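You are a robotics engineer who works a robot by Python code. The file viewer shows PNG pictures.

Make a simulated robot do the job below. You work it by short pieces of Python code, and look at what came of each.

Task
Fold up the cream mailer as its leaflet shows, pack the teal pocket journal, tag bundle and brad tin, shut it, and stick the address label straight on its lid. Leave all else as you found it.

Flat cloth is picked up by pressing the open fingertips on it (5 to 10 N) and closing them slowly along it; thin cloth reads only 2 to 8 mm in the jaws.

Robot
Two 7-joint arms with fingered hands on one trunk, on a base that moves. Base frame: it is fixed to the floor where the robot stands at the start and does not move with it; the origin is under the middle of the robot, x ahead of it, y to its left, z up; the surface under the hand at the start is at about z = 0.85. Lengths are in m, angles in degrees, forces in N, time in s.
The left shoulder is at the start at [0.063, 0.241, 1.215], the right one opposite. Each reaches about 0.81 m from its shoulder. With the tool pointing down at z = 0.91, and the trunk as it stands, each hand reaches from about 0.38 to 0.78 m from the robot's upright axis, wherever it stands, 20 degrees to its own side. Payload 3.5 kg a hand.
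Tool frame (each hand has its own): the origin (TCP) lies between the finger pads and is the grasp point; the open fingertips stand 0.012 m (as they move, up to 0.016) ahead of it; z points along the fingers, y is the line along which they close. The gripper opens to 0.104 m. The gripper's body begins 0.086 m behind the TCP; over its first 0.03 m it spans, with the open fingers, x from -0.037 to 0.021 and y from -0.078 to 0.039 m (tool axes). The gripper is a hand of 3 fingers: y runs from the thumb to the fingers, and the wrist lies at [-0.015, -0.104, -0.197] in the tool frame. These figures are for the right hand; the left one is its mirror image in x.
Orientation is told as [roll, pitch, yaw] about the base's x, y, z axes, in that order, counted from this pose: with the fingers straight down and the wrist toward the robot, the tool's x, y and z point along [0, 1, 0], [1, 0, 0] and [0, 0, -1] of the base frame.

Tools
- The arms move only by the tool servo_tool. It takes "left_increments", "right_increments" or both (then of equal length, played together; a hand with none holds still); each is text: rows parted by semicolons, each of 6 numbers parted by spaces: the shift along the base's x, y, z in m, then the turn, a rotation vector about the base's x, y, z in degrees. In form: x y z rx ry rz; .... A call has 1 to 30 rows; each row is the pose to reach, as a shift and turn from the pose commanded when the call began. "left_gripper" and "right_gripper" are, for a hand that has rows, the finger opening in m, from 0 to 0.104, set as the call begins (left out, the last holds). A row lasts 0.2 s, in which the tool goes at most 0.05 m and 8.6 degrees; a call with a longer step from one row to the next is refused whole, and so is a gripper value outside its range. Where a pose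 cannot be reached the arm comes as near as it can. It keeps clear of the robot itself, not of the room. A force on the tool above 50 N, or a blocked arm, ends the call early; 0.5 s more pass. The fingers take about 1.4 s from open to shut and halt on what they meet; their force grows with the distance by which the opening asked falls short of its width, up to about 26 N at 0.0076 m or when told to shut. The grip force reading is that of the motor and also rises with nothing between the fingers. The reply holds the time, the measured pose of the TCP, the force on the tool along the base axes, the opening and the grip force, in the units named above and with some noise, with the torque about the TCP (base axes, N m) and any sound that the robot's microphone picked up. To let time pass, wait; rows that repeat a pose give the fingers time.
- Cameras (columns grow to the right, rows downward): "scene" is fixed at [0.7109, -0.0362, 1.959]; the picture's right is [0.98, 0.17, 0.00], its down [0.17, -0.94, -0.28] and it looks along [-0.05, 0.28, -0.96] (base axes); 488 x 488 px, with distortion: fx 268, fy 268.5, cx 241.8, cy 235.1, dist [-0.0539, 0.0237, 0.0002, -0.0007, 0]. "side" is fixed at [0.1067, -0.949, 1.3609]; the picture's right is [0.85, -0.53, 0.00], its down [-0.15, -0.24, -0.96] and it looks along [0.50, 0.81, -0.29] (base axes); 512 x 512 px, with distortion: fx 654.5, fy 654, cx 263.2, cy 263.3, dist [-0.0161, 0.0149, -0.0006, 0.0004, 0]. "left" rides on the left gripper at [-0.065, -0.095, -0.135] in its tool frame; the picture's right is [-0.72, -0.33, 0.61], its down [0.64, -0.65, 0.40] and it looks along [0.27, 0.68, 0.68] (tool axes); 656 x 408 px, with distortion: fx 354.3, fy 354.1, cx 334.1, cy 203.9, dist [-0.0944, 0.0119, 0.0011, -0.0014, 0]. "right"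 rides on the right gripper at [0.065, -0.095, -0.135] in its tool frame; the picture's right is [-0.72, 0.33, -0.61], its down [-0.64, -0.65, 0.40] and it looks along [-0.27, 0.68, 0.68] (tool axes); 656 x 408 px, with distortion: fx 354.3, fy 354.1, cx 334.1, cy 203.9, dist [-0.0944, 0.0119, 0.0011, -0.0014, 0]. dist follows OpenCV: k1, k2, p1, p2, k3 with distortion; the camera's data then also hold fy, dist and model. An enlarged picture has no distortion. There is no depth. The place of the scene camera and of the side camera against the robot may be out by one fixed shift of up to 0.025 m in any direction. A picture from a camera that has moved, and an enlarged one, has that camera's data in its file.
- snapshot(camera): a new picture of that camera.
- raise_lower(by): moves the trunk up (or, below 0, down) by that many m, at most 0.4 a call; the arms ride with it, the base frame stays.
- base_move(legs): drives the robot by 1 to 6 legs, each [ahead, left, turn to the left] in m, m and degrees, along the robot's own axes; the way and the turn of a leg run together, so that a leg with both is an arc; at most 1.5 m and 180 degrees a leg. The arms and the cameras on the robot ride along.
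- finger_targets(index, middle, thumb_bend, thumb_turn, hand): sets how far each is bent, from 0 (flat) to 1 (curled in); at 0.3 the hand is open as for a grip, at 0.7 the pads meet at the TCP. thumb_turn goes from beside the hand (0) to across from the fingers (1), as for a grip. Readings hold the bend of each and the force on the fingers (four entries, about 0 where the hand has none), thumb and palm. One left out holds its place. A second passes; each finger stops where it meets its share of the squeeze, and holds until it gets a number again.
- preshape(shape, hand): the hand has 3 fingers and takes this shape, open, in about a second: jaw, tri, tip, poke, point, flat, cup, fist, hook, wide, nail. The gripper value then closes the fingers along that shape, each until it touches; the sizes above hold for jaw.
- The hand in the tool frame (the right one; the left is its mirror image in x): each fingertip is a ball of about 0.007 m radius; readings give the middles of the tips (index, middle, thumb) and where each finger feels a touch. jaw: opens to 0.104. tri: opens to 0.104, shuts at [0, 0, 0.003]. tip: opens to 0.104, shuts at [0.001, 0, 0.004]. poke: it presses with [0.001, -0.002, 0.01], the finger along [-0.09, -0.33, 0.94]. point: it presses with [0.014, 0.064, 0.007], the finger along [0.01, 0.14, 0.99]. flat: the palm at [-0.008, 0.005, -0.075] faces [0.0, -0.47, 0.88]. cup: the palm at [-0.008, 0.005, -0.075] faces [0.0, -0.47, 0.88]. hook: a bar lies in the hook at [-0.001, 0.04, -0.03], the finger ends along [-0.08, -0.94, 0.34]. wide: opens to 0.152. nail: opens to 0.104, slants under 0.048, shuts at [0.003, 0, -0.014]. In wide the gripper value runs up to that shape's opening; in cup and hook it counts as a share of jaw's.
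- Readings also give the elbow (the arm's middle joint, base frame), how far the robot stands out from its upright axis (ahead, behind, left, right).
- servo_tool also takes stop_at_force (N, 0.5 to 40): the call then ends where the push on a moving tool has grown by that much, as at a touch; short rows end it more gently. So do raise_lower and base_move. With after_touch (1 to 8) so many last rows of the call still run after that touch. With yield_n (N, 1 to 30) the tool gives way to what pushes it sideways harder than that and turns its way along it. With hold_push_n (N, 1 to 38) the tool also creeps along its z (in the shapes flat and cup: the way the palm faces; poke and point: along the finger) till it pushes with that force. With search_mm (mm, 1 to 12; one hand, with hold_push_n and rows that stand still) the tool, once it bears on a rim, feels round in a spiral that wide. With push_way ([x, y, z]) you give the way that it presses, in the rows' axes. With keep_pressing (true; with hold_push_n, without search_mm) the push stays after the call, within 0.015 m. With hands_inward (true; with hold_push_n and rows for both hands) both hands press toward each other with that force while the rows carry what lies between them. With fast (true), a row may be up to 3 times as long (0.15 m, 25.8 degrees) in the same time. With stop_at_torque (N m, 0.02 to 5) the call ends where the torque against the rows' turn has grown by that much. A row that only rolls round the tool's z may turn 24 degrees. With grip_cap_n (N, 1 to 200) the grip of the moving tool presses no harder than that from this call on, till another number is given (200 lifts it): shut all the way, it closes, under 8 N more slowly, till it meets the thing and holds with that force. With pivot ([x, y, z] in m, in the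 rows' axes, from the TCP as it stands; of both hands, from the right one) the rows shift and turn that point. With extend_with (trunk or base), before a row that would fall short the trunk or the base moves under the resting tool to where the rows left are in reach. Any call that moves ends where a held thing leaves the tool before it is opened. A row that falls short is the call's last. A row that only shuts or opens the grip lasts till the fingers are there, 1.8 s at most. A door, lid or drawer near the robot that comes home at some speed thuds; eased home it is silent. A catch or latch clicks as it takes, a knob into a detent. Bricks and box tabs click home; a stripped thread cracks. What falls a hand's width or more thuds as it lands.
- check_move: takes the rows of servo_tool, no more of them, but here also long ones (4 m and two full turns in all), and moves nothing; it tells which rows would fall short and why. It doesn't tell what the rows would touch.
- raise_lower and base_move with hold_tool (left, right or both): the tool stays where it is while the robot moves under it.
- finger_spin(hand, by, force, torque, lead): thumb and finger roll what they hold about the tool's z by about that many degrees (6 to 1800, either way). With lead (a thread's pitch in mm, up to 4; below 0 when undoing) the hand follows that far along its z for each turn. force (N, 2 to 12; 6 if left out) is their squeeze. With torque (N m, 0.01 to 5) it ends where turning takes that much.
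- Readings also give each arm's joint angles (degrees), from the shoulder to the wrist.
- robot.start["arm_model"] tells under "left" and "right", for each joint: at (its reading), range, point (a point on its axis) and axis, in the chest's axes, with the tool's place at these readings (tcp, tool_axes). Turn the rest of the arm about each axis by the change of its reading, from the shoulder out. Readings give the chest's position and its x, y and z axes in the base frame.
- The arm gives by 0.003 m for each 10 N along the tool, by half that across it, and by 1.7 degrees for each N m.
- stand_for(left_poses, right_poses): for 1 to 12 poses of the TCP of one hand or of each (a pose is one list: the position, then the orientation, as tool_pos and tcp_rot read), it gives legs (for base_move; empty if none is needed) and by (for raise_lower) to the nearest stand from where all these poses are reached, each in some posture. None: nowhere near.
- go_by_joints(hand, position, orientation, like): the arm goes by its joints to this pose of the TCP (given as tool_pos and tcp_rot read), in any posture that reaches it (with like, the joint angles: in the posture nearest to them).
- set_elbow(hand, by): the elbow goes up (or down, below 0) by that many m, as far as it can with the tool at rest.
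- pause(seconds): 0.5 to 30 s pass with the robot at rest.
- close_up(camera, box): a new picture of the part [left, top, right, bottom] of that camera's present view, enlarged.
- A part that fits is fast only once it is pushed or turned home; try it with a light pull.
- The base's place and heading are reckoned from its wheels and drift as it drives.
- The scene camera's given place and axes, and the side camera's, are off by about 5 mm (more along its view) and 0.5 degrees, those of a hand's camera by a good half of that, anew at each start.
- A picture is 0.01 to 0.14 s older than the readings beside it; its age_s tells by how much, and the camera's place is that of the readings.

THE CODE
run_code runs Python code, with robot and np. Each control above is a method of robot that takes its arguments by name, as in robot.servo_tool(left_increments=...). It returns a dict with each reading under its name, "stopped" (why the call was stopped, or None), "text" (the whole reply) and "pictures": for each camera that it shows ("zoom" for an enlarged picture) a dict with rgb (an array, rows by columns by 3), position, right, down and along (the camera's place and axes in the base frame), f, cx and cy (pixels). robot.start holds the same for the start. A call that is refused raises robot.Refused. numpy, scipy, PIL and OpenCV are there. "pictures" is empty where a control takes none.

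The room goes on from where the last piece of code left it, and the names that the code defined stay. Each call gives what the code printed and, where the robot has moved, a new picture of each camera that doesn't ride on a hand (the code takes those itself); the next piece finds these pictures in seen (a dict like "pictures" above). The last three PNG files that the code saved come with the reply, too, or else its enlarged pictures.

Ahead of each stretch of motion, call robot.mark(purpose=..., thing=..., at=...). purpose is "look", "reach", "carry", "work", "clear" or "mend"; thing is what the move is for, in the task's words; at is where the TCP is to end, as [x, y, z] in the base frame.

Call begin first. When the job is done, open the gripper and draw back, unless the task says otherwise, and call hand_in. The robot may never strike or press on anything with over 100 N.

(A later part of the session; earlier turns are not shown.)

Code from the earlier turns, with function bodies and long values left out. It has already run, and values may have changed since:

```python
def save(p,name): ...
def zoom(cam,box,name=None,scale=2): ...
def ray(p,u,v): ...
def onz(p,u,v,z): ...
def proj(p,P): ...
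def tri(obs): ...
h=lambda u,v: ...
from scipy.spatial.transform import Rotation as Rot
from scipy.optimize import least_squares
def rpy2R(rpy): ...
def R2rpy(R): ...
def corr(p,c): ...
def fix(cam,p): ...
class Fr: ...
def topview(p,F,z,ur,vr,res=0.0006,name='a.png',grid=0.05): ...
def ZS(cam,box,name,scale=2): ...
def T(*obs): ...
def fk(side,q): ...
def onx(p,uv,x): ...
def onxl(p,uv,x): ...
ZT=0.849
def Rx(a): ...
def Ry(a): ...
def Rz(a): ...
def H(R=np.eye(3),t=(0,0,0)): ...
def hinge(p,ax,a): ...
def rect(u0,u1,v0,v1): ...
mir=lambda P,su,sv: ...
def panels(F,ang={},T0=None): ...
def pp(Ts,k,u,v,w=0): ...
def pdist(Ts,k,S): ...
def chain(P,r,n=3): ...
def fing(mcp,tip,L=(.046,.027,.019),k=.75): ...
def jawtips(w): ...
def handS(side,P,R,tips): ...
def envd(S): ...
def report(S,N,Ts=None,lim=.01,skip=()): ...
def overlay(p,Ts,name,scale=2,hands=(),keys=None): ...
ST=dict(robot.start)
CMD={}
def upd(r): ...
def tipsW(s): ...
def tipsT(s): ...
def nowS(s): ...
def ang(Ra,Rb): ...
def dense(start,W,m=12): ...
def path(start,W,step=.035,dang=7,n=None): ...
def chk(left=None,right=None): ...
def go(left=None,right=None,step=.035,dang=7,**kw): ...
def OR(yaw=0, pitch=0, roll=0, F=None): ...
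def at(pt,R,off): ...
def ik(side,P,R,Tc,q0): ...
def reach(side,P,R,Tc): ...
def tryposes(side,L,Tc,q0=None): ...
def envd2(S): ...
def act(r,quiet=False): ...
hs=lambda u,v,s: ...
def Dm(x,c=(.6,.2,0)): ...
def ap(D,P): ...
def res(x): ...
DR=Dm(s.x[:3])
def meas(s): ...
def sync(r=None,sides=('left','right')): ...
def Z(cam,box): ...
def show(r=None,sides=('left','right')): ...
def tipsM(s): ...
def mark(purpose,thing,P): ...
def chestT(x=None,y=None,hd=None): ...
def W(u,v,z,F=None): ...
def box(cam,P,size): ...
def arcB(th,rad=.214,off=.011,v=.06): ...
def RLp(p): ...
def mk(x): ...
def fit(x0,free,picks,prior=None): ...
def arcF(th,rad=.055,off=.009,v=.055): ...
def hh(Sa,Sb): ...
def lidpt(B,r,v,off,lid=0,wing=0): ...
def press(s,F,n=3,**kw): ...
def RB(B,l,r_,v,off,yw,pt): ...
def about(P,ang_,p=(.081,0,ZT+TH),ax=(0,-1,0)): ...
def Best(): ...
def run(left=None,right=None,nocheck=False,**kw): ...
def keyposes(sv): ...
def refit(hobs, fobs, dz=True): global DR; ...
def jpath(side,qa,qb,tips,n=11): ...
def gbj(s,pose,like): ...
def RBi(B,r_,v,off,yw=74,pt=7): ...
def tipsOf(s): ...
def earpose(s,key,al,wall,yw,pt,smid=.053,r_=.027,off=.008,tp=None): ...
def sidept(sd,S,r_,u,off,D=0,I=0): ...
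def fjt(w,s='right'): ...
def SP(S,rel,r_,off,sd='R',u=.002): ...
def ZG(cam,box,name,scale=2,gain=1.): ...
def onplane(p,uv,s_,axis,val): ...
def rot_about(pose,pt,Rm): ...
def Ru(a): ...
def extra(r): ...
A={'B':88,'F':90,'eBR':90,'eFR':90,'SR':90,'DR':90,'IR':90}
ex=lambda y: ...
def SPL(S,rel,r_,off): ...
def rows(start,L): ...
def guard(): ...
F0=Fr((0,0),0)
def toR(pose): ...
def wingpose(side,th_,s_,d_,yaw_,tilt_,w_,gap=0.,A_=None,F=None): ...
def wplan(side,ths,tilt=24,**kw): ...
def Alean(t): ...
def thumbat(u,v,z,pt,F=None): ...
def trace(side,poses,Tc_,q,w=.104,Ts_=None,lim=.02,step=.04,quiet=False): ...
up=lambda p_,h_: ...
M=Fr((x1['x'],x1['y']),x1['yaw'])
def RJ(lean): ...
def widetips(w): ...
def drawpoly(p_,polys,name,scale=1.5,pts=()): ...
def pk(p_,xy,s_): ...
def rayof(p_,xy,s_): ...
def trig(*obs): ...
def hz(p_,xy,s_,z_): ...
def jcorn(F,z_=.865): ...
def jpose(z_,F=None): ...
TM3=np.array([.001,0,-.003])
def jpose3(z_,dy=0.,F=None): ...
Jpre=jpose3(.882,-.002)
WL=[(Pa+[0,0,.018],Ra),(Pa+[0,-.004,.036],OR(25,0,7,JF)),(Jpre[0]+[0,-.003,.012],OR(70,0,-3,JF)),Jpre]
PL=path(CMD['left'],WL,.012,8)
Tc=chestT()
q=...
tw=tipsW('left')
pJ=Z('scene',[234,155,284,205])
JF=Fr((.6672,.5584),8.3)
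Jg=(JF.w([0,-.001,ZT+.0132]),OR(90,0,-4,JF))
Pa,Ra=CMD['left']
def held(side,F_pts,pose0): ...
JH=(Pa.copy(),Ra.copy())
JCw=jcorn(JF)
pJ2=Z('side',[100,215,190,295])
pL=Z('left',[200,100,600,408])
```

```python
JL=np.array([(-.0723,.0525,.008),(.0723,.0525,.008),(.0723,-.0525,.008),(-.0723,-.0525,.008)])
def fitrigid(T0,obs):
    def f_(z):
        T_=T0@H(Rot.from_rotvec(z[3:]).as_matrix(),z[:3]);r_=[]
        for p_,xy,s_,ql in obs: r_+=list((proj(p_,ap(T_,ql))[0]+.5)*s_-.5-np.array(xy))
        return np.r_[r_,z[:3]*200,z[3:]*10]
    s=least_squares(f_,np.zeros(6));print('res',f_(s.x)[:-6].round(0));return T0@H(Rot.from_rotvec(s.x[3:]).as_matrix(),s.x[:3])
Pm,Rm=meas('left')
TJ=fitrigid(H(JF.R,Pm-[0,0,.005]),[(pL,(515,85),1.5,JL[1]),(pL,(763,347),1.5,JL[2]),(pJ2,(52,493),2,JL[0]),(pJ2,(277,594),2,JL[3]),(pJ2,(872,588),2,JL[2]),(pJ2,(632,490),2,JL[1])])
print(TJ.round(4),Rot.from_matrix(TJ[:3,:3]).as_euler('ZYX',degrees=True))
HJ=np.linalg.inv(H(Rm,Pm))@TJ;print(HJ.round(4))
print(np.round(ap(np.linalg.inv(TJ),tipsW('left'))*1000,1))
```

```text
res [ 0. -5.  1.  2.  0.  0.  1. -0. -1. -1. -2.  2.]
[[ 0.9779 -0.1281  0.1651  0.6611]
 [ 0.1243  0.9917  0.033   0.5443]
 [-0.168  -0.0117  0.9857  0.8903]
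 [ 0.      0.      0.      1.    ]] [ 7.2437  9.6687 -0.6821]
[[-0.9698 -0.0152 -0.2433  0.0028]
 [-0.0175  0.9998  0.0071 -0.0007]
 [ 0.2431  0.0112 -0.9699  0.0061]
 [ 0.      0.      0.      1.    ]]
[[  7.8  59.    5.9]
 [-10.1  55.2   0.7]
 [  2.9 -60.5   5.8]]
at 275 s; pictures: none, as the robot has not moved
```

```python
sync(sides=('left',))
def handfor(Tobj,HO): 
    T_=Tobj@np.linalg.inv(HO);return (T_[:3,3].copy(),T_[:3,:3].copy())
def jat(P_,yaw_): return handfor(H(Rz(yaw_),P_),HJ)
y1=M.yaw-90
WL=[jat(np.array([.645,.43,.905]),-14),jat(np.array([.625,.30,.935]),-42),jat(W(-.062,.16,.112),-70),jat(W(-.052,.02,.116),y1),jat(W(-.012,0,.108),y1),jat(W(-.001,0,.095),y1)]
PL=path(CMD['left'],WL,.035,6);Ts=panels(M,A);Tc=chestT();q=ST['left_joint angles']
def jS(ps,HO=None):
    T_=H(ps[1],ps[0])@HJ;g=np.array([(a,b,0) for a in np.linspace(-.065,.065,10) for b in np.linspace(-.045,.045,7)])
    return np.c_[ap(T_,g),np.full(len(g),.0085)],np.array(['J']*len(g))
for i,ps in enumerate(PL):
    q,e,el=ik('left',*ps,Tc,q)
    print(i,np.round((M.l(ps[0])-[0,0,ZT])*1000),report(*handS('left',*ps,tipsT('left')),Ts,.015),report(*jS(ps),Ts,.015),np.round(q[5:]),el.round(2))
print(chk(left=PL))
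r=run(left=PL[:6])
print(ST['left_grasp_force'],ST['left_fingertips'])
Tn=H(*meas('left')[::-1])@HJ
pL=Z('left',[200,100,600,408]);drawpoly(pL,[ap(Tn,JL)],'c.png',1.5,pts=tipsW('left'))
```

```text
0 [ 53. 545.  51.] {} {} [-92. 115.] [0.36 0.47 1.13]
1 [ 46. 516.  54.] {} {} [-92. 118.] [0.34 0.48 1.13]
2 [ 39. 487.  58.] {} {} [-92. 120.] [0.33 0.49 1.13]
3 [ 33. 459.  63.] {} {} [-91. 122.] [0.33 0.49 1.13]
4 [ 26. 432.  69.] {} {} [-91. 120.] [0.33 0.49 1.13]
5 [ 20. 405.  75.] {} {} [-91. 118.] [0.33 0.49 1.13]
6 [ 13. 378.  82.] {} {} [-91. 116.] [0.33 0.49 1.13]
7 [  6. 351.  89.] {} {} [-90. 114.] [0.34 0.49 1.14]
8 [ -2. 322.  95.] {} {} [-90. 112.] [0.34 0.48 1.14]
9 [-15. 290. 101.] {} {} [-91. 111.] [0.35 0.47 1.14]
10 [-29. 259. 106.] {} {} [-92. 111.] [0.36 0.46 1.14]
11 [-42. 227. 112.] {} {} [-93. 110.] [0.37 0.45 1.14]
12 [-54. 195. 116.] {} {} [-93. 109.] [0.38 0.43 1.14]
13 [-61. 161. 118.] {} {} [-92. 107.] [0.4  0.42 1.14]
14 [-63. 127. 120.] {} {} [-91. 105.] [0.41 0.39 1.14]
15 [-63.  92. 121.] {} {} [-90. 104.] [0.42 0.36 1.14]
16 [-60.  58. 122.] {} {} [-88. 102.] [0.43 0.34 1.14]
17 [-53.  24. 123.] {} {} [-84.  97.] [0.44 0.31 1.14]
18 [-27.   3. 119.] {} {} [-79.  93.] [0.44 0.29 1.14]
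19 [ -0.  -1. 102.] {} {} [-74.  90.] [0.44 0.28 1.14]
every row is in reach
left fingertips at the last pose, as now bent (base frame): [[0.711, -0.041, 0.951], [0.705, -0.024, 0.946], [0.591, -0.045, 0.951]]
t 276.3 stopped: None
   left_touch [[-0.006, 0.0533, 0.0003], [0.0109, 0.0521, -0.0011], [0.0006, -0.0538, -0.002]]
  left uvz [ 19.8 405.5  77.1] F [0.5, -0.1, -1.7] w 0.1006 ff [12.9, 9.1, 0.0, 0.0, 20.2, 0.1] el [0.33 0.49 1.14] err [0.2 1.  1.9] 0.4
  right uvz [-104.5 -255.6  196.6] F [-0.6, -0.1, 0.1] w 0.0404 ff [0.1, 0.1, 0.0, 0.1, 0.0, 0.0] el [ 0.31 -0.41  1.43] err [ 0.5 -0.6 -1. ] 0.0
18.0 [[-0.0061, 0.0576, 0.0032], [0.0118, 0.054, 0.0038], [-0.0003, -0.0594, 0.0012]]
at 276 s; pictures: scene, side, c.png
```

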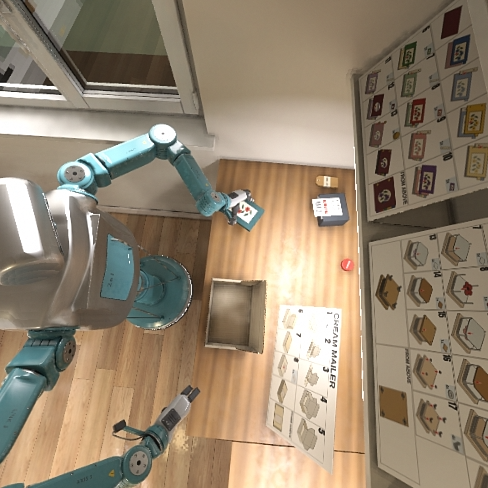

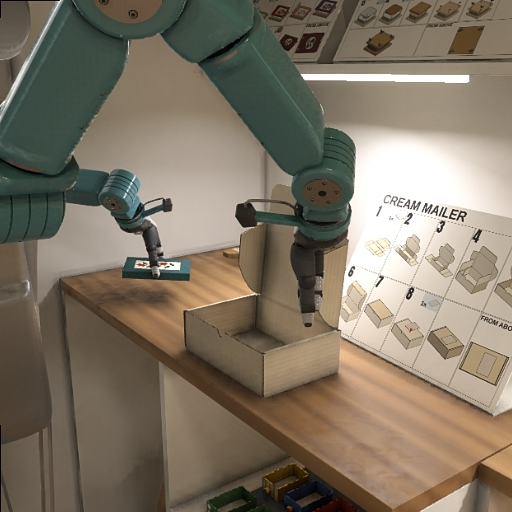

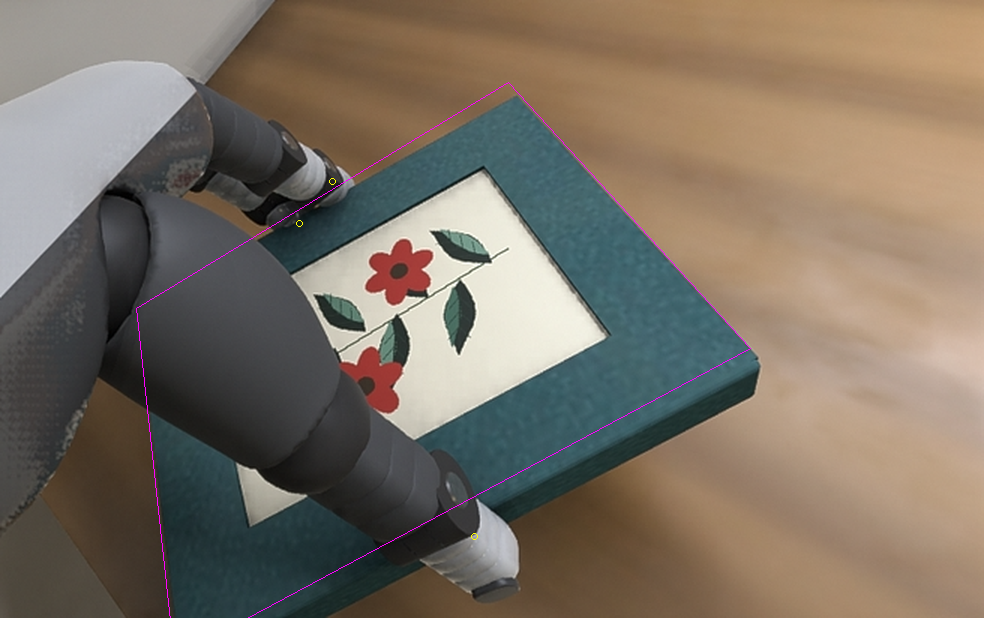

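```python
def pinchrot(a): 
    c=np.array([0,0,.002]);Rr=Ry(a);return H(Rr,c-Rr@c)
Th=H(*meas('left')[::-1])
for a in(-4,-3,-2,0,2,3,4): print(a,((proj(pL,ap(Th@pinchrot(a)@HJ,JL[1:3]))+.5)*1.5-.5).round(0).tolist())
errs={a:np.linalg.norm((proj(pL,ap(Th@pinchrot(a)@HJ,JL[1:3]))+.5)*1.5-.5-[[517,96],[759,359]]) for a in np.arange(-6,6.1,.5)}
a=min(errs,key=errs.get);print(a,errs[a])
HJ=pinchrot(a*1.5)@HJ
WL=[jat(np.array([.625,.30,.938]),-42),jat(W(-.062,.16,.114),-70),jat(W(-.052,.02,.116),y1),jat(W(-.012,0,.11),y1),jat(W(-.001,0,.098),y1)]
PL=path(CMD['left'],WL,.035,6)
for ps in PL: print(report(*handS('left',*ps,tipsT('left')),Ts,.012),report(*jS(ps),Ts,.012),end='')
r=run(left=PL)
Tn=H(*meas('left')[::-1])@HJ
pL=Z('left',[200,100,600,408]);drawpoly(pL,[ap(Tn,JL)],'c.png',1.5,pts=tipsW('left'))
pS=Z('scene',[190,265,280,355]);overlay(pS,panels(M,A),'a.png',2,keys=['F','B','SL','SR'])
pD=Z('side',[170,230,350,410]);drawpoly(pD,[ap(Tn,JL)],'b.png',2,pts=tipsW('left'))
```

```text
-4 [[504.0, 72.0], [749.0, 341.0]]
-3 [[505.0, 74.0], [749.0, 343.0]]
-2 [[506.0, 77.0], [750.0, 345.0]]
0 [[509.0, 82.0], [750.0, 349.0]]
2 [[511.0, 87.0], [750.0, 353.0]]
3 [[512.0, 90.0], [750.0, 356.0]]
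4 [[513.0, 93.0], [750.0, 358.0]]
5.0 9.807121710937876
{} {}{} {}{} {}{} {}{} {}{} {}{} {}{} {}{} {}{} {}{} {}{} {}{} {}{} {}{} {}t 279.9 stopped: None
   left_touch [[-0.0051, 0.052, 0.0039], [0.0099, 0.0521, -0.001], [0.0013, -0.0554, -0.0005]]
  left uvz [ -0.3   0.7 103.1] F [0.1, 0.0, -2.2] w 0.1008 ff [12.8, 8.9, 0.0, 0.0, 19.4, 0.0] el [0.44 0.3  1.13] err [-0.2  1.7 -1.4] 0.3
  right uvz [-104.7 -255.8  196.8] F [0.7, -0.6, 0.4] w 0.0404 ff [0.0, 0.0, 0.0, 0.1, 0.0, 0.0] el [ 0.31 -0.41  1.43] err [ 0.3 -0.8 -0.8] 0.1
at 280 s; pictures: scene, side, c.png, a.png, b.png
```

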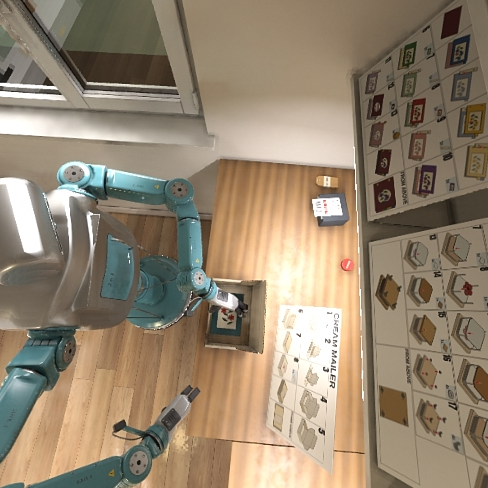

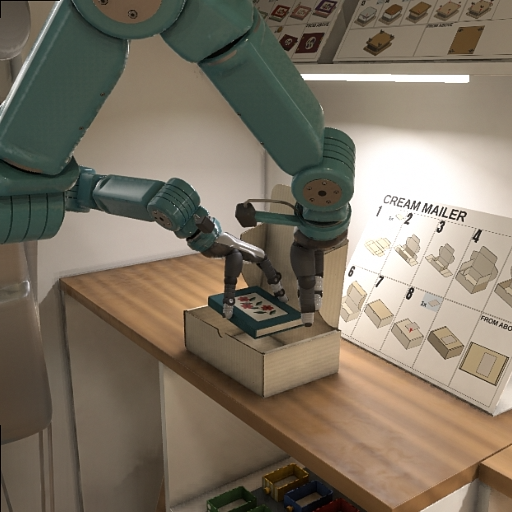

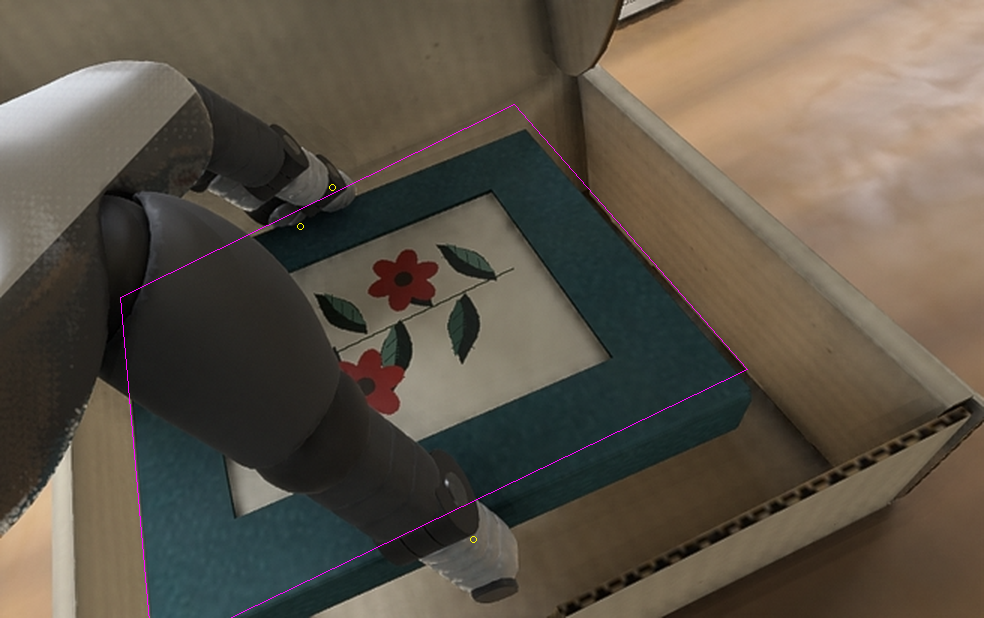

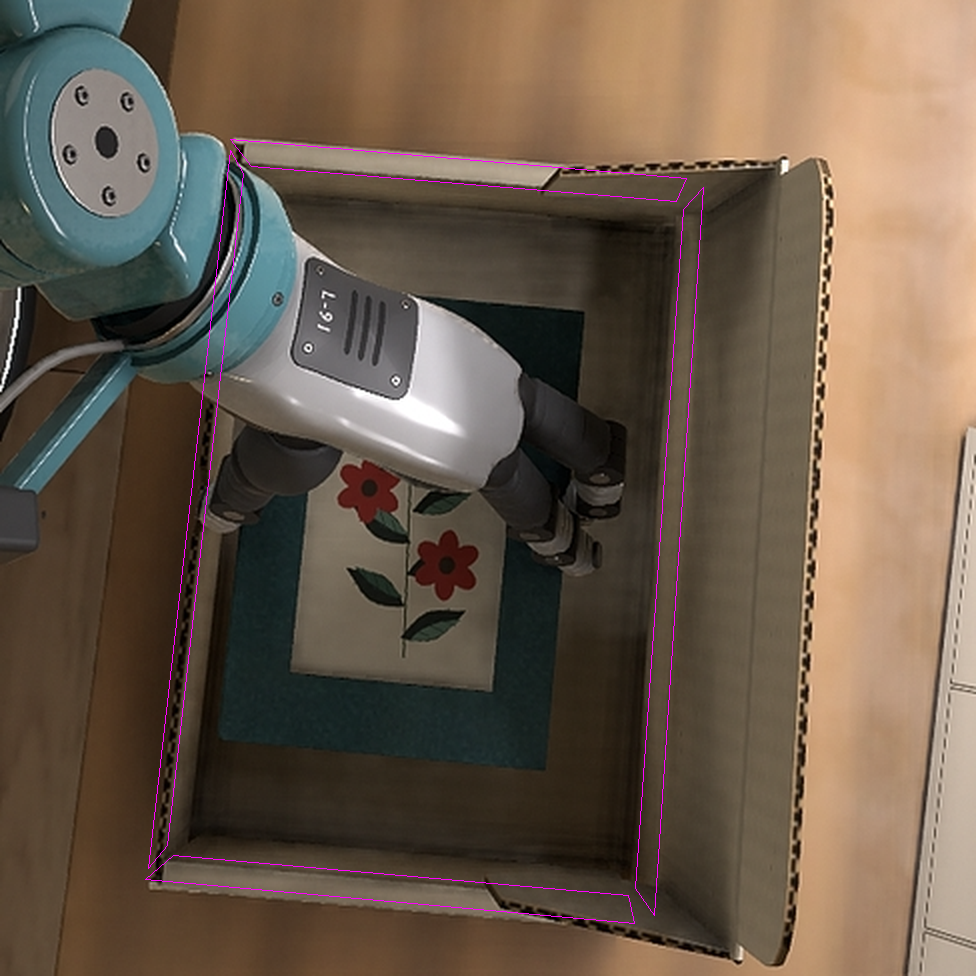

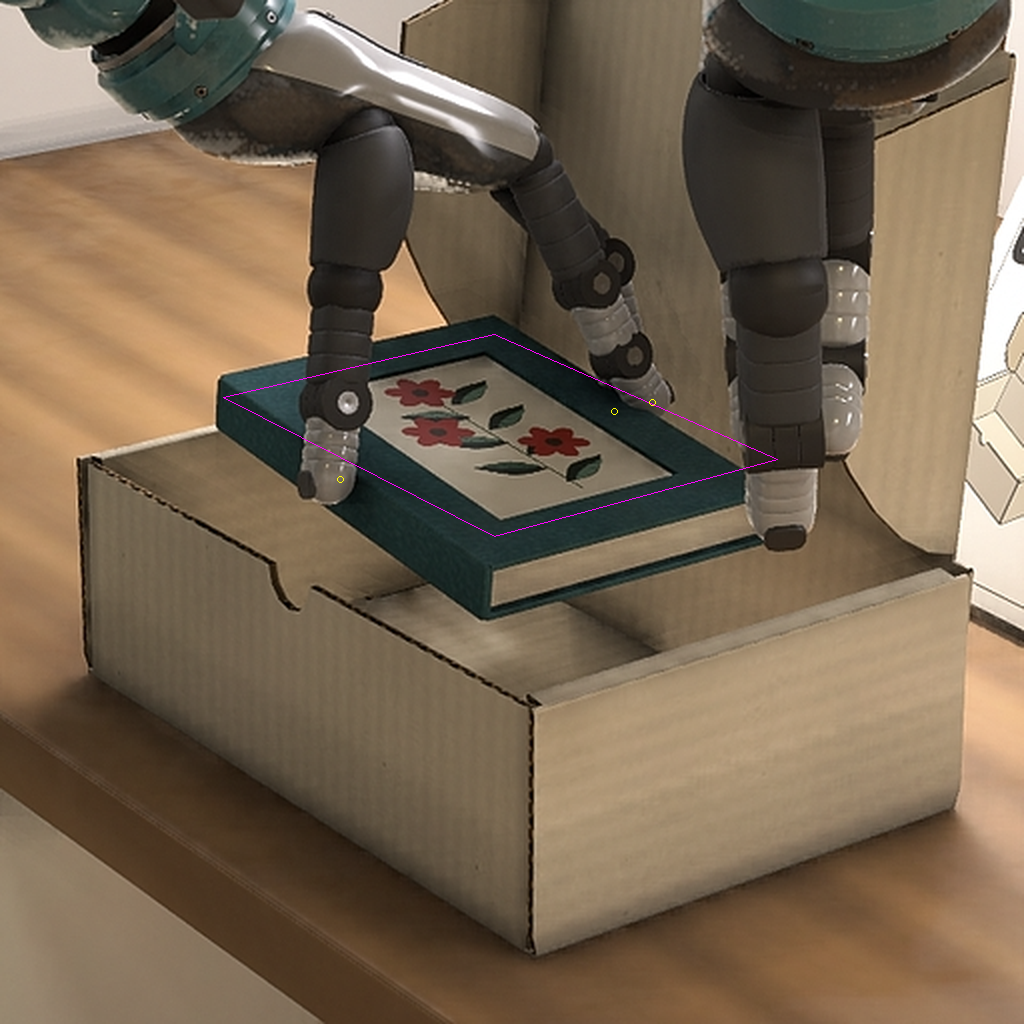

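```python
sync(sides=('left',))
Pa,Ra=CMD['left']
Rb=Ru(-3)@Ra
r=go(left=[(W(.004,.001,.088),Ra),(W(.0035,.001,.06),Rb),(W(.003,.001,.028),Rb)],step=.02,quiet=True)
print(ST['left_wrist_force'])
r=go(left=[(W(.003,.001,.013),Rb)],step=.005,stop_at_force=4,ok=True)
print(tipsM('left'))
pL=Z('left',[200,100,600,408])
pS=Z('scene',[190,265,280,355]);overlay(pS,panels(M,A),'a.png',2,keys=['F','B','SL','SR'])
drawpoly(pL,[jcorn(Fr(W(.003,0,0)[:2],M.yaw-90),ZT+.019)],'c.png')
```

```text
[-0.3, 1.0, -0.8]
t 282.5 stopped: stopped in row 4 (left hand): the force on the tool changed by as much as was asked; the commanded pose now lies on the row's line, as far along as the tool got
   left_touch [[-0.0053, 0.0513, 0.0026], [0.0105, 0.052, -0.0018], [0.0005, -0.0555, -0.0005]]
   stopped in row 4 (left hand) the force on the tool changed by as much as was asked; the commanded pose now lies on the row's line, as far along as the tool got
  left uvz [ 1.1 -2.1 20.3] F [-0.2, -0.4, -0.8] w 0.1009 ff [12.4, 9.3, 0.1, 0.0, 18.4, 0.0] el [0.42 0.3  1.08] err [0. 0. 0.] 0.0
  right uvz [-104.5 -255.3  196.5] F [-0.3, 0.3, 0.1] w 0.0404 ff [0.0, 0.1, 0.0, 0.1, 0.1, 0.1] el [ 0.31 -0.41  1.43] err [ 0.4 -0.3 -1.1] 0.0
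[[ 57.8  -7.5  19.7]
 [ 54.5   7.4  12.6]
 [-58.3  -3.6  18.8]]
at 282 s; pictures: scene, side, a.png, c.png
```

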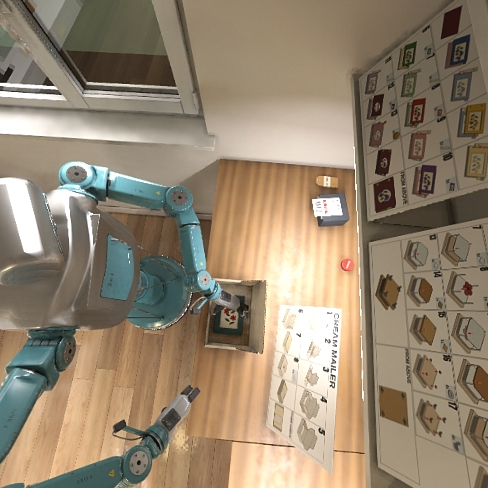

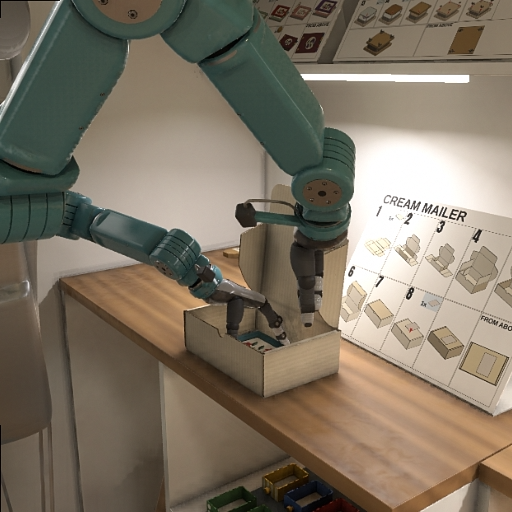

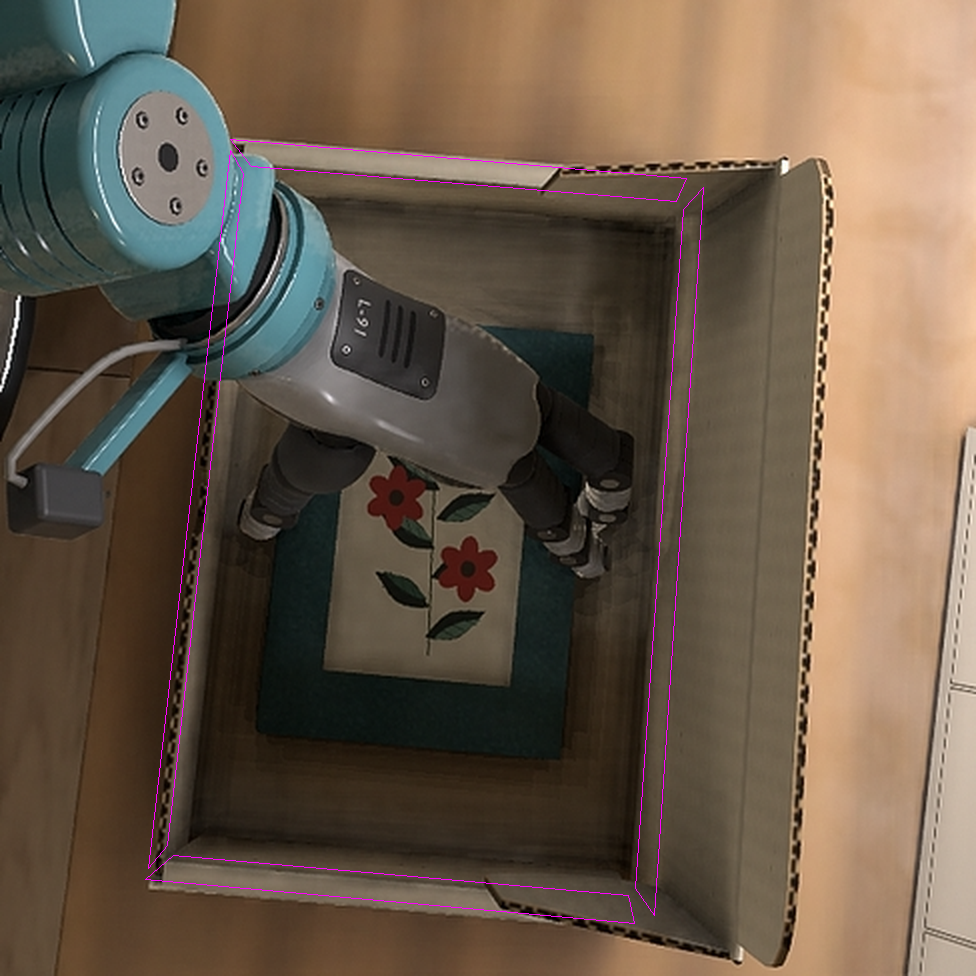

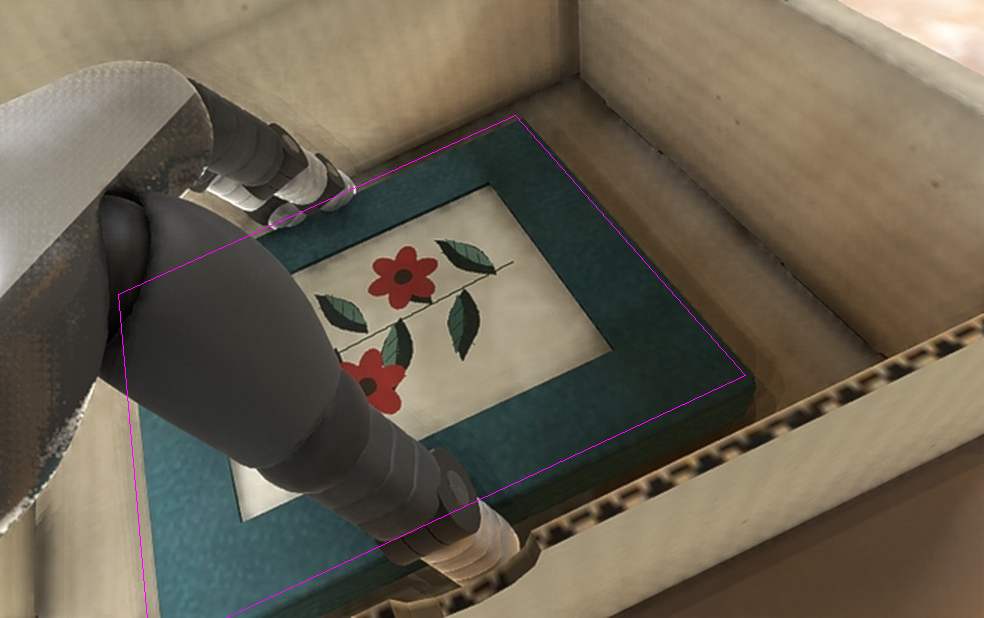

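```python
pT=Z('scene',[305,165,355,230])
pT2=Z('side',[205,225,265,275])
pN=Z('scene',[330,248,364,282])
drawpoly(pT,[],'a.png',2);drawpoly(pT2,[],'b.png',2);drawpoly(pN,[],'c.png',1.5)
```

```text
at 282 s; pictures: a.png, b.png, c.png
```

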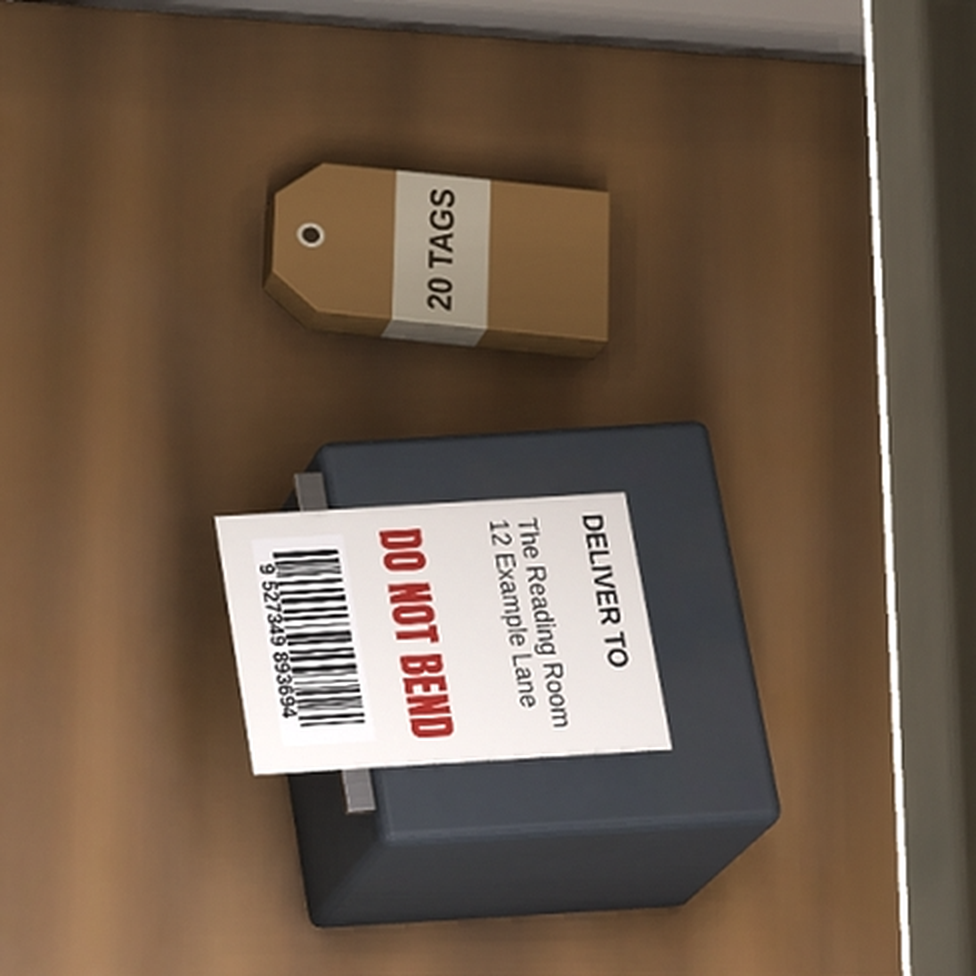

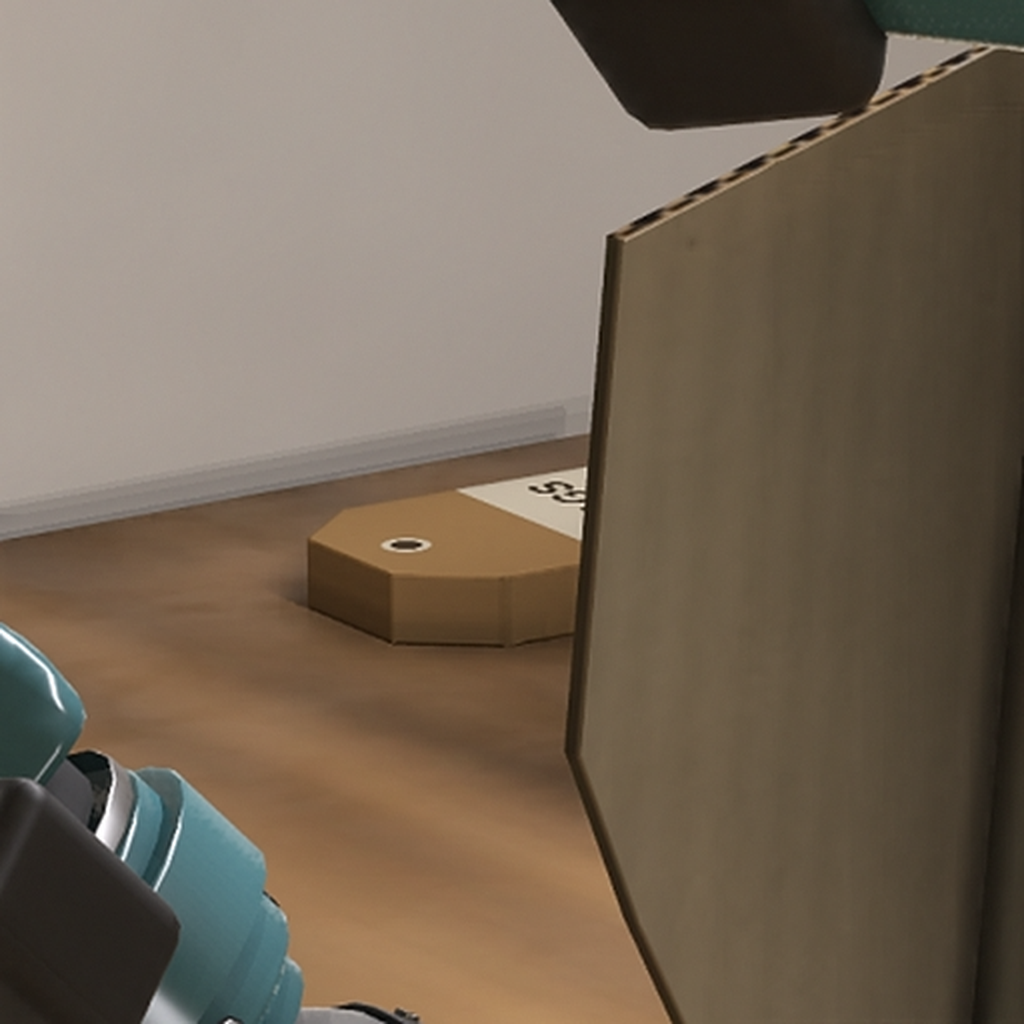

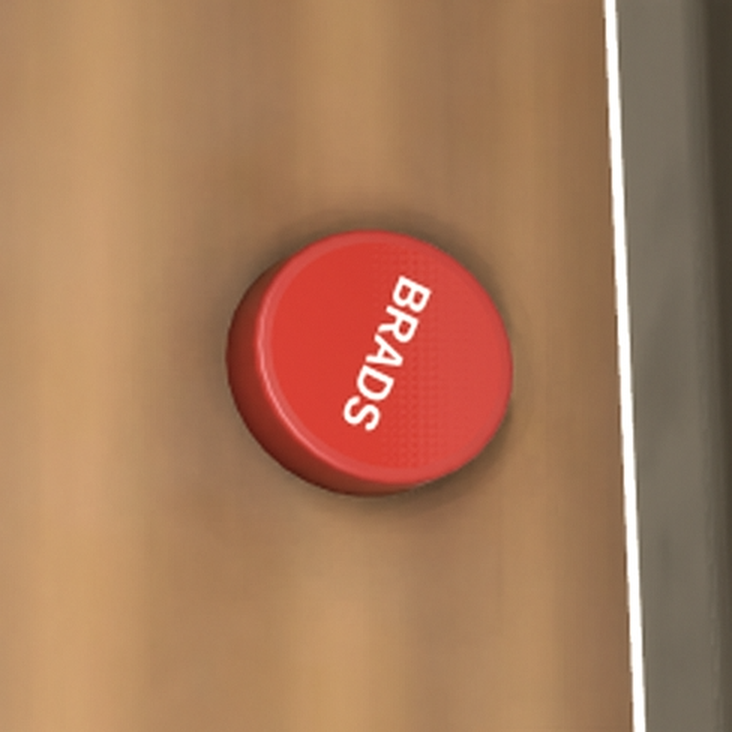

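```python
print('tag pts',trig((pT,(310,235),2),(pT2,(406,545),2)),trig((pT,(273,268),2),(pT2,(392,573),2)),trig((pT,(264,287),2),(pT2,(392,642),2)))
TC=np.array([hz(pT,xy,2,.860) for xy in[(275,193),(323,163),(609,191),(608,340),(318,312),(273,268)]]);print(TC)
GF=Fr((TC[1:5].mean(0))[:2],np.degrees(np.arctan2(*((TC[2]+TC[3]-TC[1]-TC[4])[1::-1]))));print(GF.o,GF.yaw,GF.l(TC).round(4))
for z_ in(.863,.866,.869):
    print(z_,[hz(pN,xy,1.5,z_)[:2].tolist() for xy in[(254,345),(513,372),(372,229),(398,483)]])
print([hz(pN,xy,1.5,ZT)[:2].tolist() for xy in[(226,358),(370,495)]])
DC=np.array([hz(pT,xy,2,.925) for xy in[(318,446),(707,421),(780,812),(380,836)]]);print(DC)
LC=np.array([hz(pT,xy,2,.9255) for xy in[(215,517),(625,491),(672,749),(253,774)]]);print(LC)
Gg=(GF.w([-.006,0,ZT+.0115]),OR(90,0,-3,GF))
tin=np.array([1.097,.238,ZT+.013])
plG=(W(0,-.03,.031),OR(0,0,0));plN=(W(0,.05,.033),OR(0,0,0))
for dz,fw in((0,0),(-.1,.033)):
  for st in [(.27,.14,-30),(.285,.17,-30),(.285,.19,-25),(.28,.16,-38),(.28,.2,-35),(.27,.2,-20)]:
    Tc_=chestT(*st);Tc_[:3,3]+=np.array([np.cos(np.radians(st[2]))*fw,np.sin(np.radians(st[2]))*fw,dz])
    print(dz,st,'edge gap',round(ex(st[1])-st[0]-.24,3),[reach('left',*p_,Tc_)[0] for p_ in(Gg,(tin,OR(-10,0,0,F0)),plG,plN)])
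```

```text
tag pts (array([0.9419, 0.5998, 0.8598]), [0.5, 0.5]) (array([0.9321, 0.5868, 0.8595]), [0.6, 0.6]) (array([0.9323, 0.5869, 0.8478]), [0.3, 0.3])
[[0.9297 0.6121 0.86  ]
 [0.9431 0.6248 0.86  ]
 [1.0293 0.6307 0.86  ]
 [1.0326 0.5808 0.86  ]
 [0.9462 0.5747 0.86  ]
 [0.9315 0.5869 0.86  ]]
[0.9878 0.6028 0.    ] 3.977084301583404 [[-0.0573  0.0134  0.86  ]
 [-0.0431  0.0251  0.86  ]
 [ 0.0433  0.025   0.86  ]
 [ 0.0432 -0.025   0.86  ]
 [-0.0434 -0.0251  0.86  ]
 [-0.0573 -0.0119  0.86  ]]
0.863 [[1.0714, 0.2358], [1.1212, 0.2392], [1.0925, 0.2627], [1.1005, 0.2137]]
0.866 [[1.0703, 0.235], [1.12, 0.2385], [1.0914, 0.2619], [1.0994, 0.213]]
0.869 [[1.0693, 0.2343], [1.1188, 0.2377], [1.0903, 0.2611], [1.0983, 0.2123]]
[[1.071, 0.2357], [1.1006, 0.2135]]
[[0.9349 0.497  0.925 ]
 [1.0414 0.5238 0.925 ]
 [1.0684 0.4107 0.925 ]
 [0.962  0.3847 0.925 ]]
[[0.9086 0.4702 0.9255]
 [1.0201 0.4981 0.9255]
 [1.0381 0.4236 0.9255]
 [0.9263 0.3963 0.9255]]
0 (0.27, 0.14, -30) edge gap 0.019 [0.567, 0.573, 0.413, 0.339]
0 (0.285, 0.17, -30) edge gap 0.001 [0.545, 0.562, 0.437, 0.362]
0 (0.285, 0.19, -25) edge gap -0.001 [0.552, 0.583, 0.473, 0.398]
0 (0.28, 0.16, -38) edge gap 0.007 [0.539, 0.54, 0.4, 0.326]
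0 (0.28, 0.2, -35) edge gap 0.003 [0.532, 0.554, 0.448, 0.373]
0 (0.27, 0.2, -20) edge gap 0.013 [0.579, 0.619, 0.503, 0.428]
-0.1 (0.27, 0.14, -30) edge gap 0.019 [0.528, 0.525, 0.37, 0.291]
-0.1 (0.285, 0.17, -30) edge gap 0.001 [0.503, 0.513, 0.396, 0.317]
-0.1 (0.285, 0.19, -25) edge gap -0.001 [0.507, 0.534, 0.435, 0.356]
-0.1 (0.28, 0.16, -38) edge gap 0.007 [0.503, 0.494, 0.354, 0.275]
-0.1 (0.28, 0.2, -35) edge gap 0.003 [0.492, 0.506, 0.406, 0.327]
-0.1 (0.27, 0.2, -20) edge gap 0.013 [0.532, 0.57, 0.467, 0.388]
at 282 s; pictures: none, as the robot has not moved
```

```python
def baseT(st=None):
    if st is None:
        a,b,c=ST['robot x, y, heading'];return DR@H(Rz(c),(a,b,0))
    return H(Rz(st[2]),(st[0],st[1],0))
def mapS(ps,st):   # world pose at stand st -> same arm pose at the present stand
    G=baseT()@np.linalg.inv(baseT(st));return (ap(G,ps[0]),G[:3,:3]@ps[1])
def unmapS(ps,st):
    G=baseT(st)@np.linalg.inv(baseT());return (ap(G,ps[0]),G[:3,:3]@ps[1])
S2=(.268,.172,-39)
P3=lambda x,y,z:np.array([x,y,z],float)
ret=[(W(.001,0,.10),CMD['left'][1]),(W(-.10,.07,.135),OR(0,8,-12))]
print('after drive',np.round((M.l(unmapS(ret[-1],S2)[0])-[0,0,ZT])*1000))
Gg=(GF.w([-.006,0,ZT+.0115]),OR(90,0,-3,GF))
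out=[(W(-.045,.02,.125),OR(5,5,-8)),(W(-.03,.12,.125),OR(22,0,-5)),(W(.03,.21,.13),OR(30,0,-3)),(P3(.86,.30,.99),OR(50,0,-3,F0)),(P3(.96,.52,.98),OR(85,0,-3,F0)),up(Gg,.06),Gg]
back=out[-2::-1]+[(W(0,-.03,.10),OR(0,0,-3)),(W(0,-.03,.031),OR(0,0,-3))]
def seq(start,WPs,st,step=.12,dang=20):
    return [mapS(p_,st) for p_ in path(start,WPs,step,dang)]
L=ret+seq(unmapS(ret[-1],S2),out,S2)+seq(Gg,back,S2)
print(len(L));print(chk(left=L[:30]))
Tc2=chestT()  # same arm poses
q=ST['left_joint angles'];G=baseT(S2)@np.linalg.inv(baseT())
for ps in path(CMD['left'],ret,.04,8): q,e,el=ik('left',*ps,Tc2,q)
for ps in seq(unmapS(ret[-1],S2),out,S2,.06,10):
    q,e,el=ik('left',*ps,Tc2,q);pw=unmapS(ps,S2)
    print(pw[0].round(2),np.round(q),round(e,3),ap(G,el).round(2),reach('left',*ps,Tc2)[0],report(*handS('left',*pw,jawtips(.07)),Ts,.02))
```

```text
after drive [-119.  -99.  136.]
21
left hand would fall short: row 6, 7, 8, 17, 18, 19 (row 6: joint 6, 7 at its end (1 is at the shoulder); short by 0.099 m and 14.0 degrees; another posture of the arm reaches the last pose; with extend_with the robot looks for a place from which the rows are in reach)
left fingertips at the last pose, as now bent (base frame): [[0.597, 0.205, 0.878], [0.582, 0.212, 0.876], [0.526, 0.112, 0.879]]
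[ 0.56 -0.13  0.98] [  85.    9.  -91.  119.   33. -100.  111.] 0.0 [0.71 0.15 1.15] 0.343 {}
[ 0.58 -0.12  0.98] [  84.    9.  -90.  119.   34. -108.  118.] 0.0 [0.71 0.15 1.14] 0.344 {}
[ 0.59 -0.09  0.98] [  87.    8.  -94.  120.   41. -113.  130.] 0.0 [0.71 0.15 1.16] 0.341 {}
[ 0.6  -0.07  0.98] [  96.    8. -100.  121.   53. -113.  146.] 0.0 [0.71 0.14 1.2 ] 0.335 {}
[ 0.61 -0.04  0.97] [ 101.    7. -104.  123.   63. -113.  160.] 0.0 [0.71 0.14 1.23] 0.327 {}
[0.61 0.   0.97] [ 104.    9. -106.  126.   73. -113.  170.] 0.005 [0.72 0.15 1.24] 0.314 {}
[0.61 0.06 0.97] [ 102.   17. -105.  135.   79. -113.  170.] 0.054 [0.74 0.18 1.23] 0.277 {'wL': ('index', 7)}
[0.62 0.12 0.97] [ 103.   26. -105.  142.   83. -113.  170.] 0.073 [0.76 0.23 1.23] 0.239 {}
[0.66 0.17 0.98] [ 104.   40. -107.  142.   80. -113.  170.] 0.037 [0.77 0.3  1.23] 0.212 {}
[0.7  0.21 0.98] [ 110.   55. -114.  142.   74. -113.  170.] 0.043 [0.77 0.38 1.24] 0.209 {}
[0.75 0.24 0.99] [ 113.   67. -116.  142.   68. -112.  156.] 0.013 [0.75 0.44 1.24] 0.235 {}
[0.81 0.26 0.99] [ 116.   75. -117.  136.   63. -109.  143.] 0.0 [0.73 0.48 1.23] 0.273 {}
[0.86 0.3  0.99] [ 118.   81. -118.  127.   59. -106.  133.] 0.0 [0.71 0.5  1.22] 0.312 {}
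[0.89 0.34 0.99] [ 118.   85. -118.  118.   58. -105.  128.] 0.0 [0.7  0.52 1.22] 0.347 {}
[0.92 0.4  0.99] [ 119.   89. -117.  110.   57. -104.  124.] 0.0 [0.69 0.54 1.21] 0.381 {}
[0.94 0.45 0.99] [ 119.   92. -117.  100.   55. -103.  121.] 0.0 [0.68 0.54 1.2 ] 0.418 {}
[0.96 0.51 0.98] [ 119.   92. -118.   88.   56. -100.  118.] 0.0 [0.68 0.55 1.2 ] 0.458 {}
[0.97 0.56 0.96] [ 117.   91. -120.   75.   57.  -93.  115.] 0.0 [0.68 0.54 1.2 ] 0.497 {}
[0.98 0.6  0.92] [ 110.   85. -127.   60.   67.  -81.  116.] 0.0 [0.7  0.52 1.21] 0.531 {'wall': ('middle', 13)}
[0.98 0.6  0.86] [  98.   78. -132.   53.   78.  -68.  120.] 0.0 [0.72 0.5  1.19] 0.545 {'wall': ('middle', 13), 'table': ('middle', 0)}
at 282 s; pictures: scene, side
```

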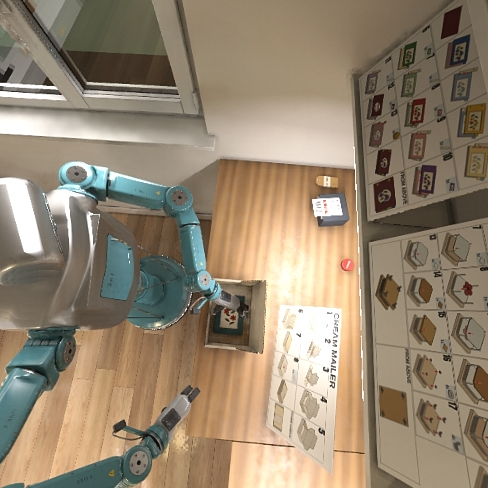

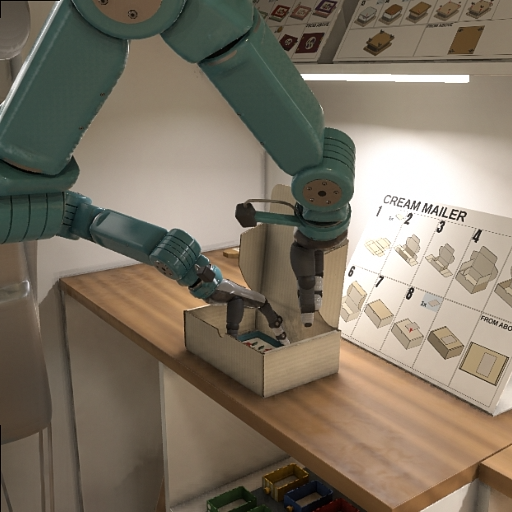

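```python
SF=(.268,.168,-39)
def legTo(st):
    Tn_=np.linalg.inv(baseT())@baseT(st);dth=np.degrees(np.arctan2(Tn_[1,0],Tn_[0,0]));h_=np.radians(dth)/2
    v_=Rz(-dth/2)@Tn_[:3,3]/(np.sinc(h_/np.pi));return [round(float(v_[0]),4),round(float(v_[1]),4),round(float(dth),1)]
def along(leg,s_):
    a=np.radians(leg[2])*s_;v_=Rz(np.degrees(a)/2)@np.array([leg[0],leg[1],0])*s_*np.sinc(a/2/np.pi);return baseT()@H(Rz(np.degrees(a)),v_)@np.linalg.inv(baseT())
def armS(side,ps,q,tips,Tc_=None):
    Tc_=chestT() if Tc_ is None else Tc_
    S,N=handS(side,*ps,tips);pts_=ap(Tc_,fk(side,q)[2])
    ch=np.array(chain([pts_[1],pts_[3],pts_[5]],[.06,.06,.05]))
    return np.vstack([S,ch]),np.r_[N,['arm']*len(ch)]
def envr(S,N,Ts_,lim=.05):
    o=report(S,N,Ts_,lim);x,y,z,r_=S.T
    ds=np.sqrt(np.maximum(0,x-.48)**2+np.maximum(0,.585+(x-.482)*.092-y)**2+np.maximum(0,np.abs(z-1.0)-.03)**2)-r_
    if ds.min()<lim:o['sill']=(str(N[ds.argmin()]),round(ds.min()*1000))
    return o
def sweep(leg,SN_,Ts_,lim=.05):
    for s_ in np.linspace(0,1,6):
        G=along(leg,s_);S=SN_[0].copy();S[:,:3]=ap(G,S[:,:3]);print('  ',round(s_,1),ap(G,baseT()[:3,3])[:2].round(3),envr(S,SN_[1],Ts_,lim))
leg=legTo(SF);print(leg)
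A1=(P3(.595,.535,.985),OR(72,0,-3,F0))
Rb=CMD['left'][1]
WL=[(W(.002,-.001,.06),Rb),(W(-.004,.003,.105),OR(0,0,-18)),(W(-.06,.06,.13),OR(10,5,-12)),(P3(.615,.27,.985),OR(42,3,-8,F0)),A1]
PL=path(CMD['left'],WL,.045,8);q=ST['left_joint angles'];Tc=chestT()
for i,ps in enumerate(PL):
    q,e,el=ik('left',*ps,Tc,q);print(np.round((M.l(ps[0])-[0,0,ZT])*1000),envr(*armS('left',ps,q,widetips(.113 if i<3 else .08)),Ts,.025),np.round(q[5:]),el.round(2))
print(chk(left=PL));print(unmapS(A1,SF)[0])
sweep(leg,armS('left',A1,q,jawtips(.07)),Ts)
print('right');sweep(leg,armS('right',meas('right'),ST['right_joint angles'],jawtips(.04)),Ts)
```

```text
[0.0992, 0.1871, -50.2]
[ 2. -1. 63.] {'F': ('thumb', 5), 'B': ('middle', 7), 'lid': ('middle', 7)} [-62.  95.] [0.43 0.3  1.11]
[ -4.   3. 105.] {'F': ('thumb', 25), 'lid': ('middle', 17)} [-70.  92.] [0.44 0.3  1.14]
[-34.  25. 122.] {} [-82. 101.] [0.44 0.31 1.15]
[-60.  57. 130.] {} [-93. 107.] [0.44 0.32 1.15]
[-54.  99. 132.] {} [-97. 110.] [0.43 0.35 1.15]
[-45. 141. 134.] {} [-98. 110.] [0.42 0.38 1.16]
[-35. 183. 135.] {} [-99. 110.] [0.41 0.4  1.16]
[-26. 225. 135.] {} [-98. 110.] [0.4  0.43 1.16]
[-18. 268. 136.] {} [-98. 109.] [0.38 0.45 1.16]
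[-12. 311. 136.] {} [-97. 108.] [0.36 0.47 1.17]
[ -9. 354. 136.] {} [-97. 107.] [0.35 0.49 1.17]
[ -7. 397. 136.] {} [-96. 106.] [0.33 0.51 1.17]
[ -5. 440. 136.] {} [-95. 104.] [0.31 0.52 1.18]
[ -5. 483. 136.] {} [-94. 103.] [0.3  0.53 1.18]
[ -6. 527. 136.] {'wall': ('arm', 22)} [-93. 101.] [0.29 0.54 1.18]
[ -9. 570. 136.] {'wall': ('arm', 16)} [-92.  98.] [0.28 0.54 1.18]
every row is in reach
left fingertips at the last pose, as now bent (base frame): [[0.62, 0.583, 0.984], [0.604, 0.585, 0.982], [0.578, 0.474, 0.986]]
[0.9642 0.1446 0.9865]
   0.0 [0.131 0.015] {'wall': ('arm', 16)}
   0.2 [0.147 0.055] {'wall': ('arm', 19)}
   0.4 [0.169 0.09 ] {'wall': ('arm', 41)}
   0.6 [0.197 0.122] {}
   0.8 [0.231 0.148] {}
   1.0 [0.268 0.168] {}
right
   0.0 [0.131 0.015] {}
   0.2 [0.147 0.055] {}
   0.4 [0.169 0.09 ] {}
   0.6 [0.197 0.122] {}
   0.8 [0.231 0.148] {}
   1.0 [0.268 0.168] {}
at 282 s; pictures: scene, side
```

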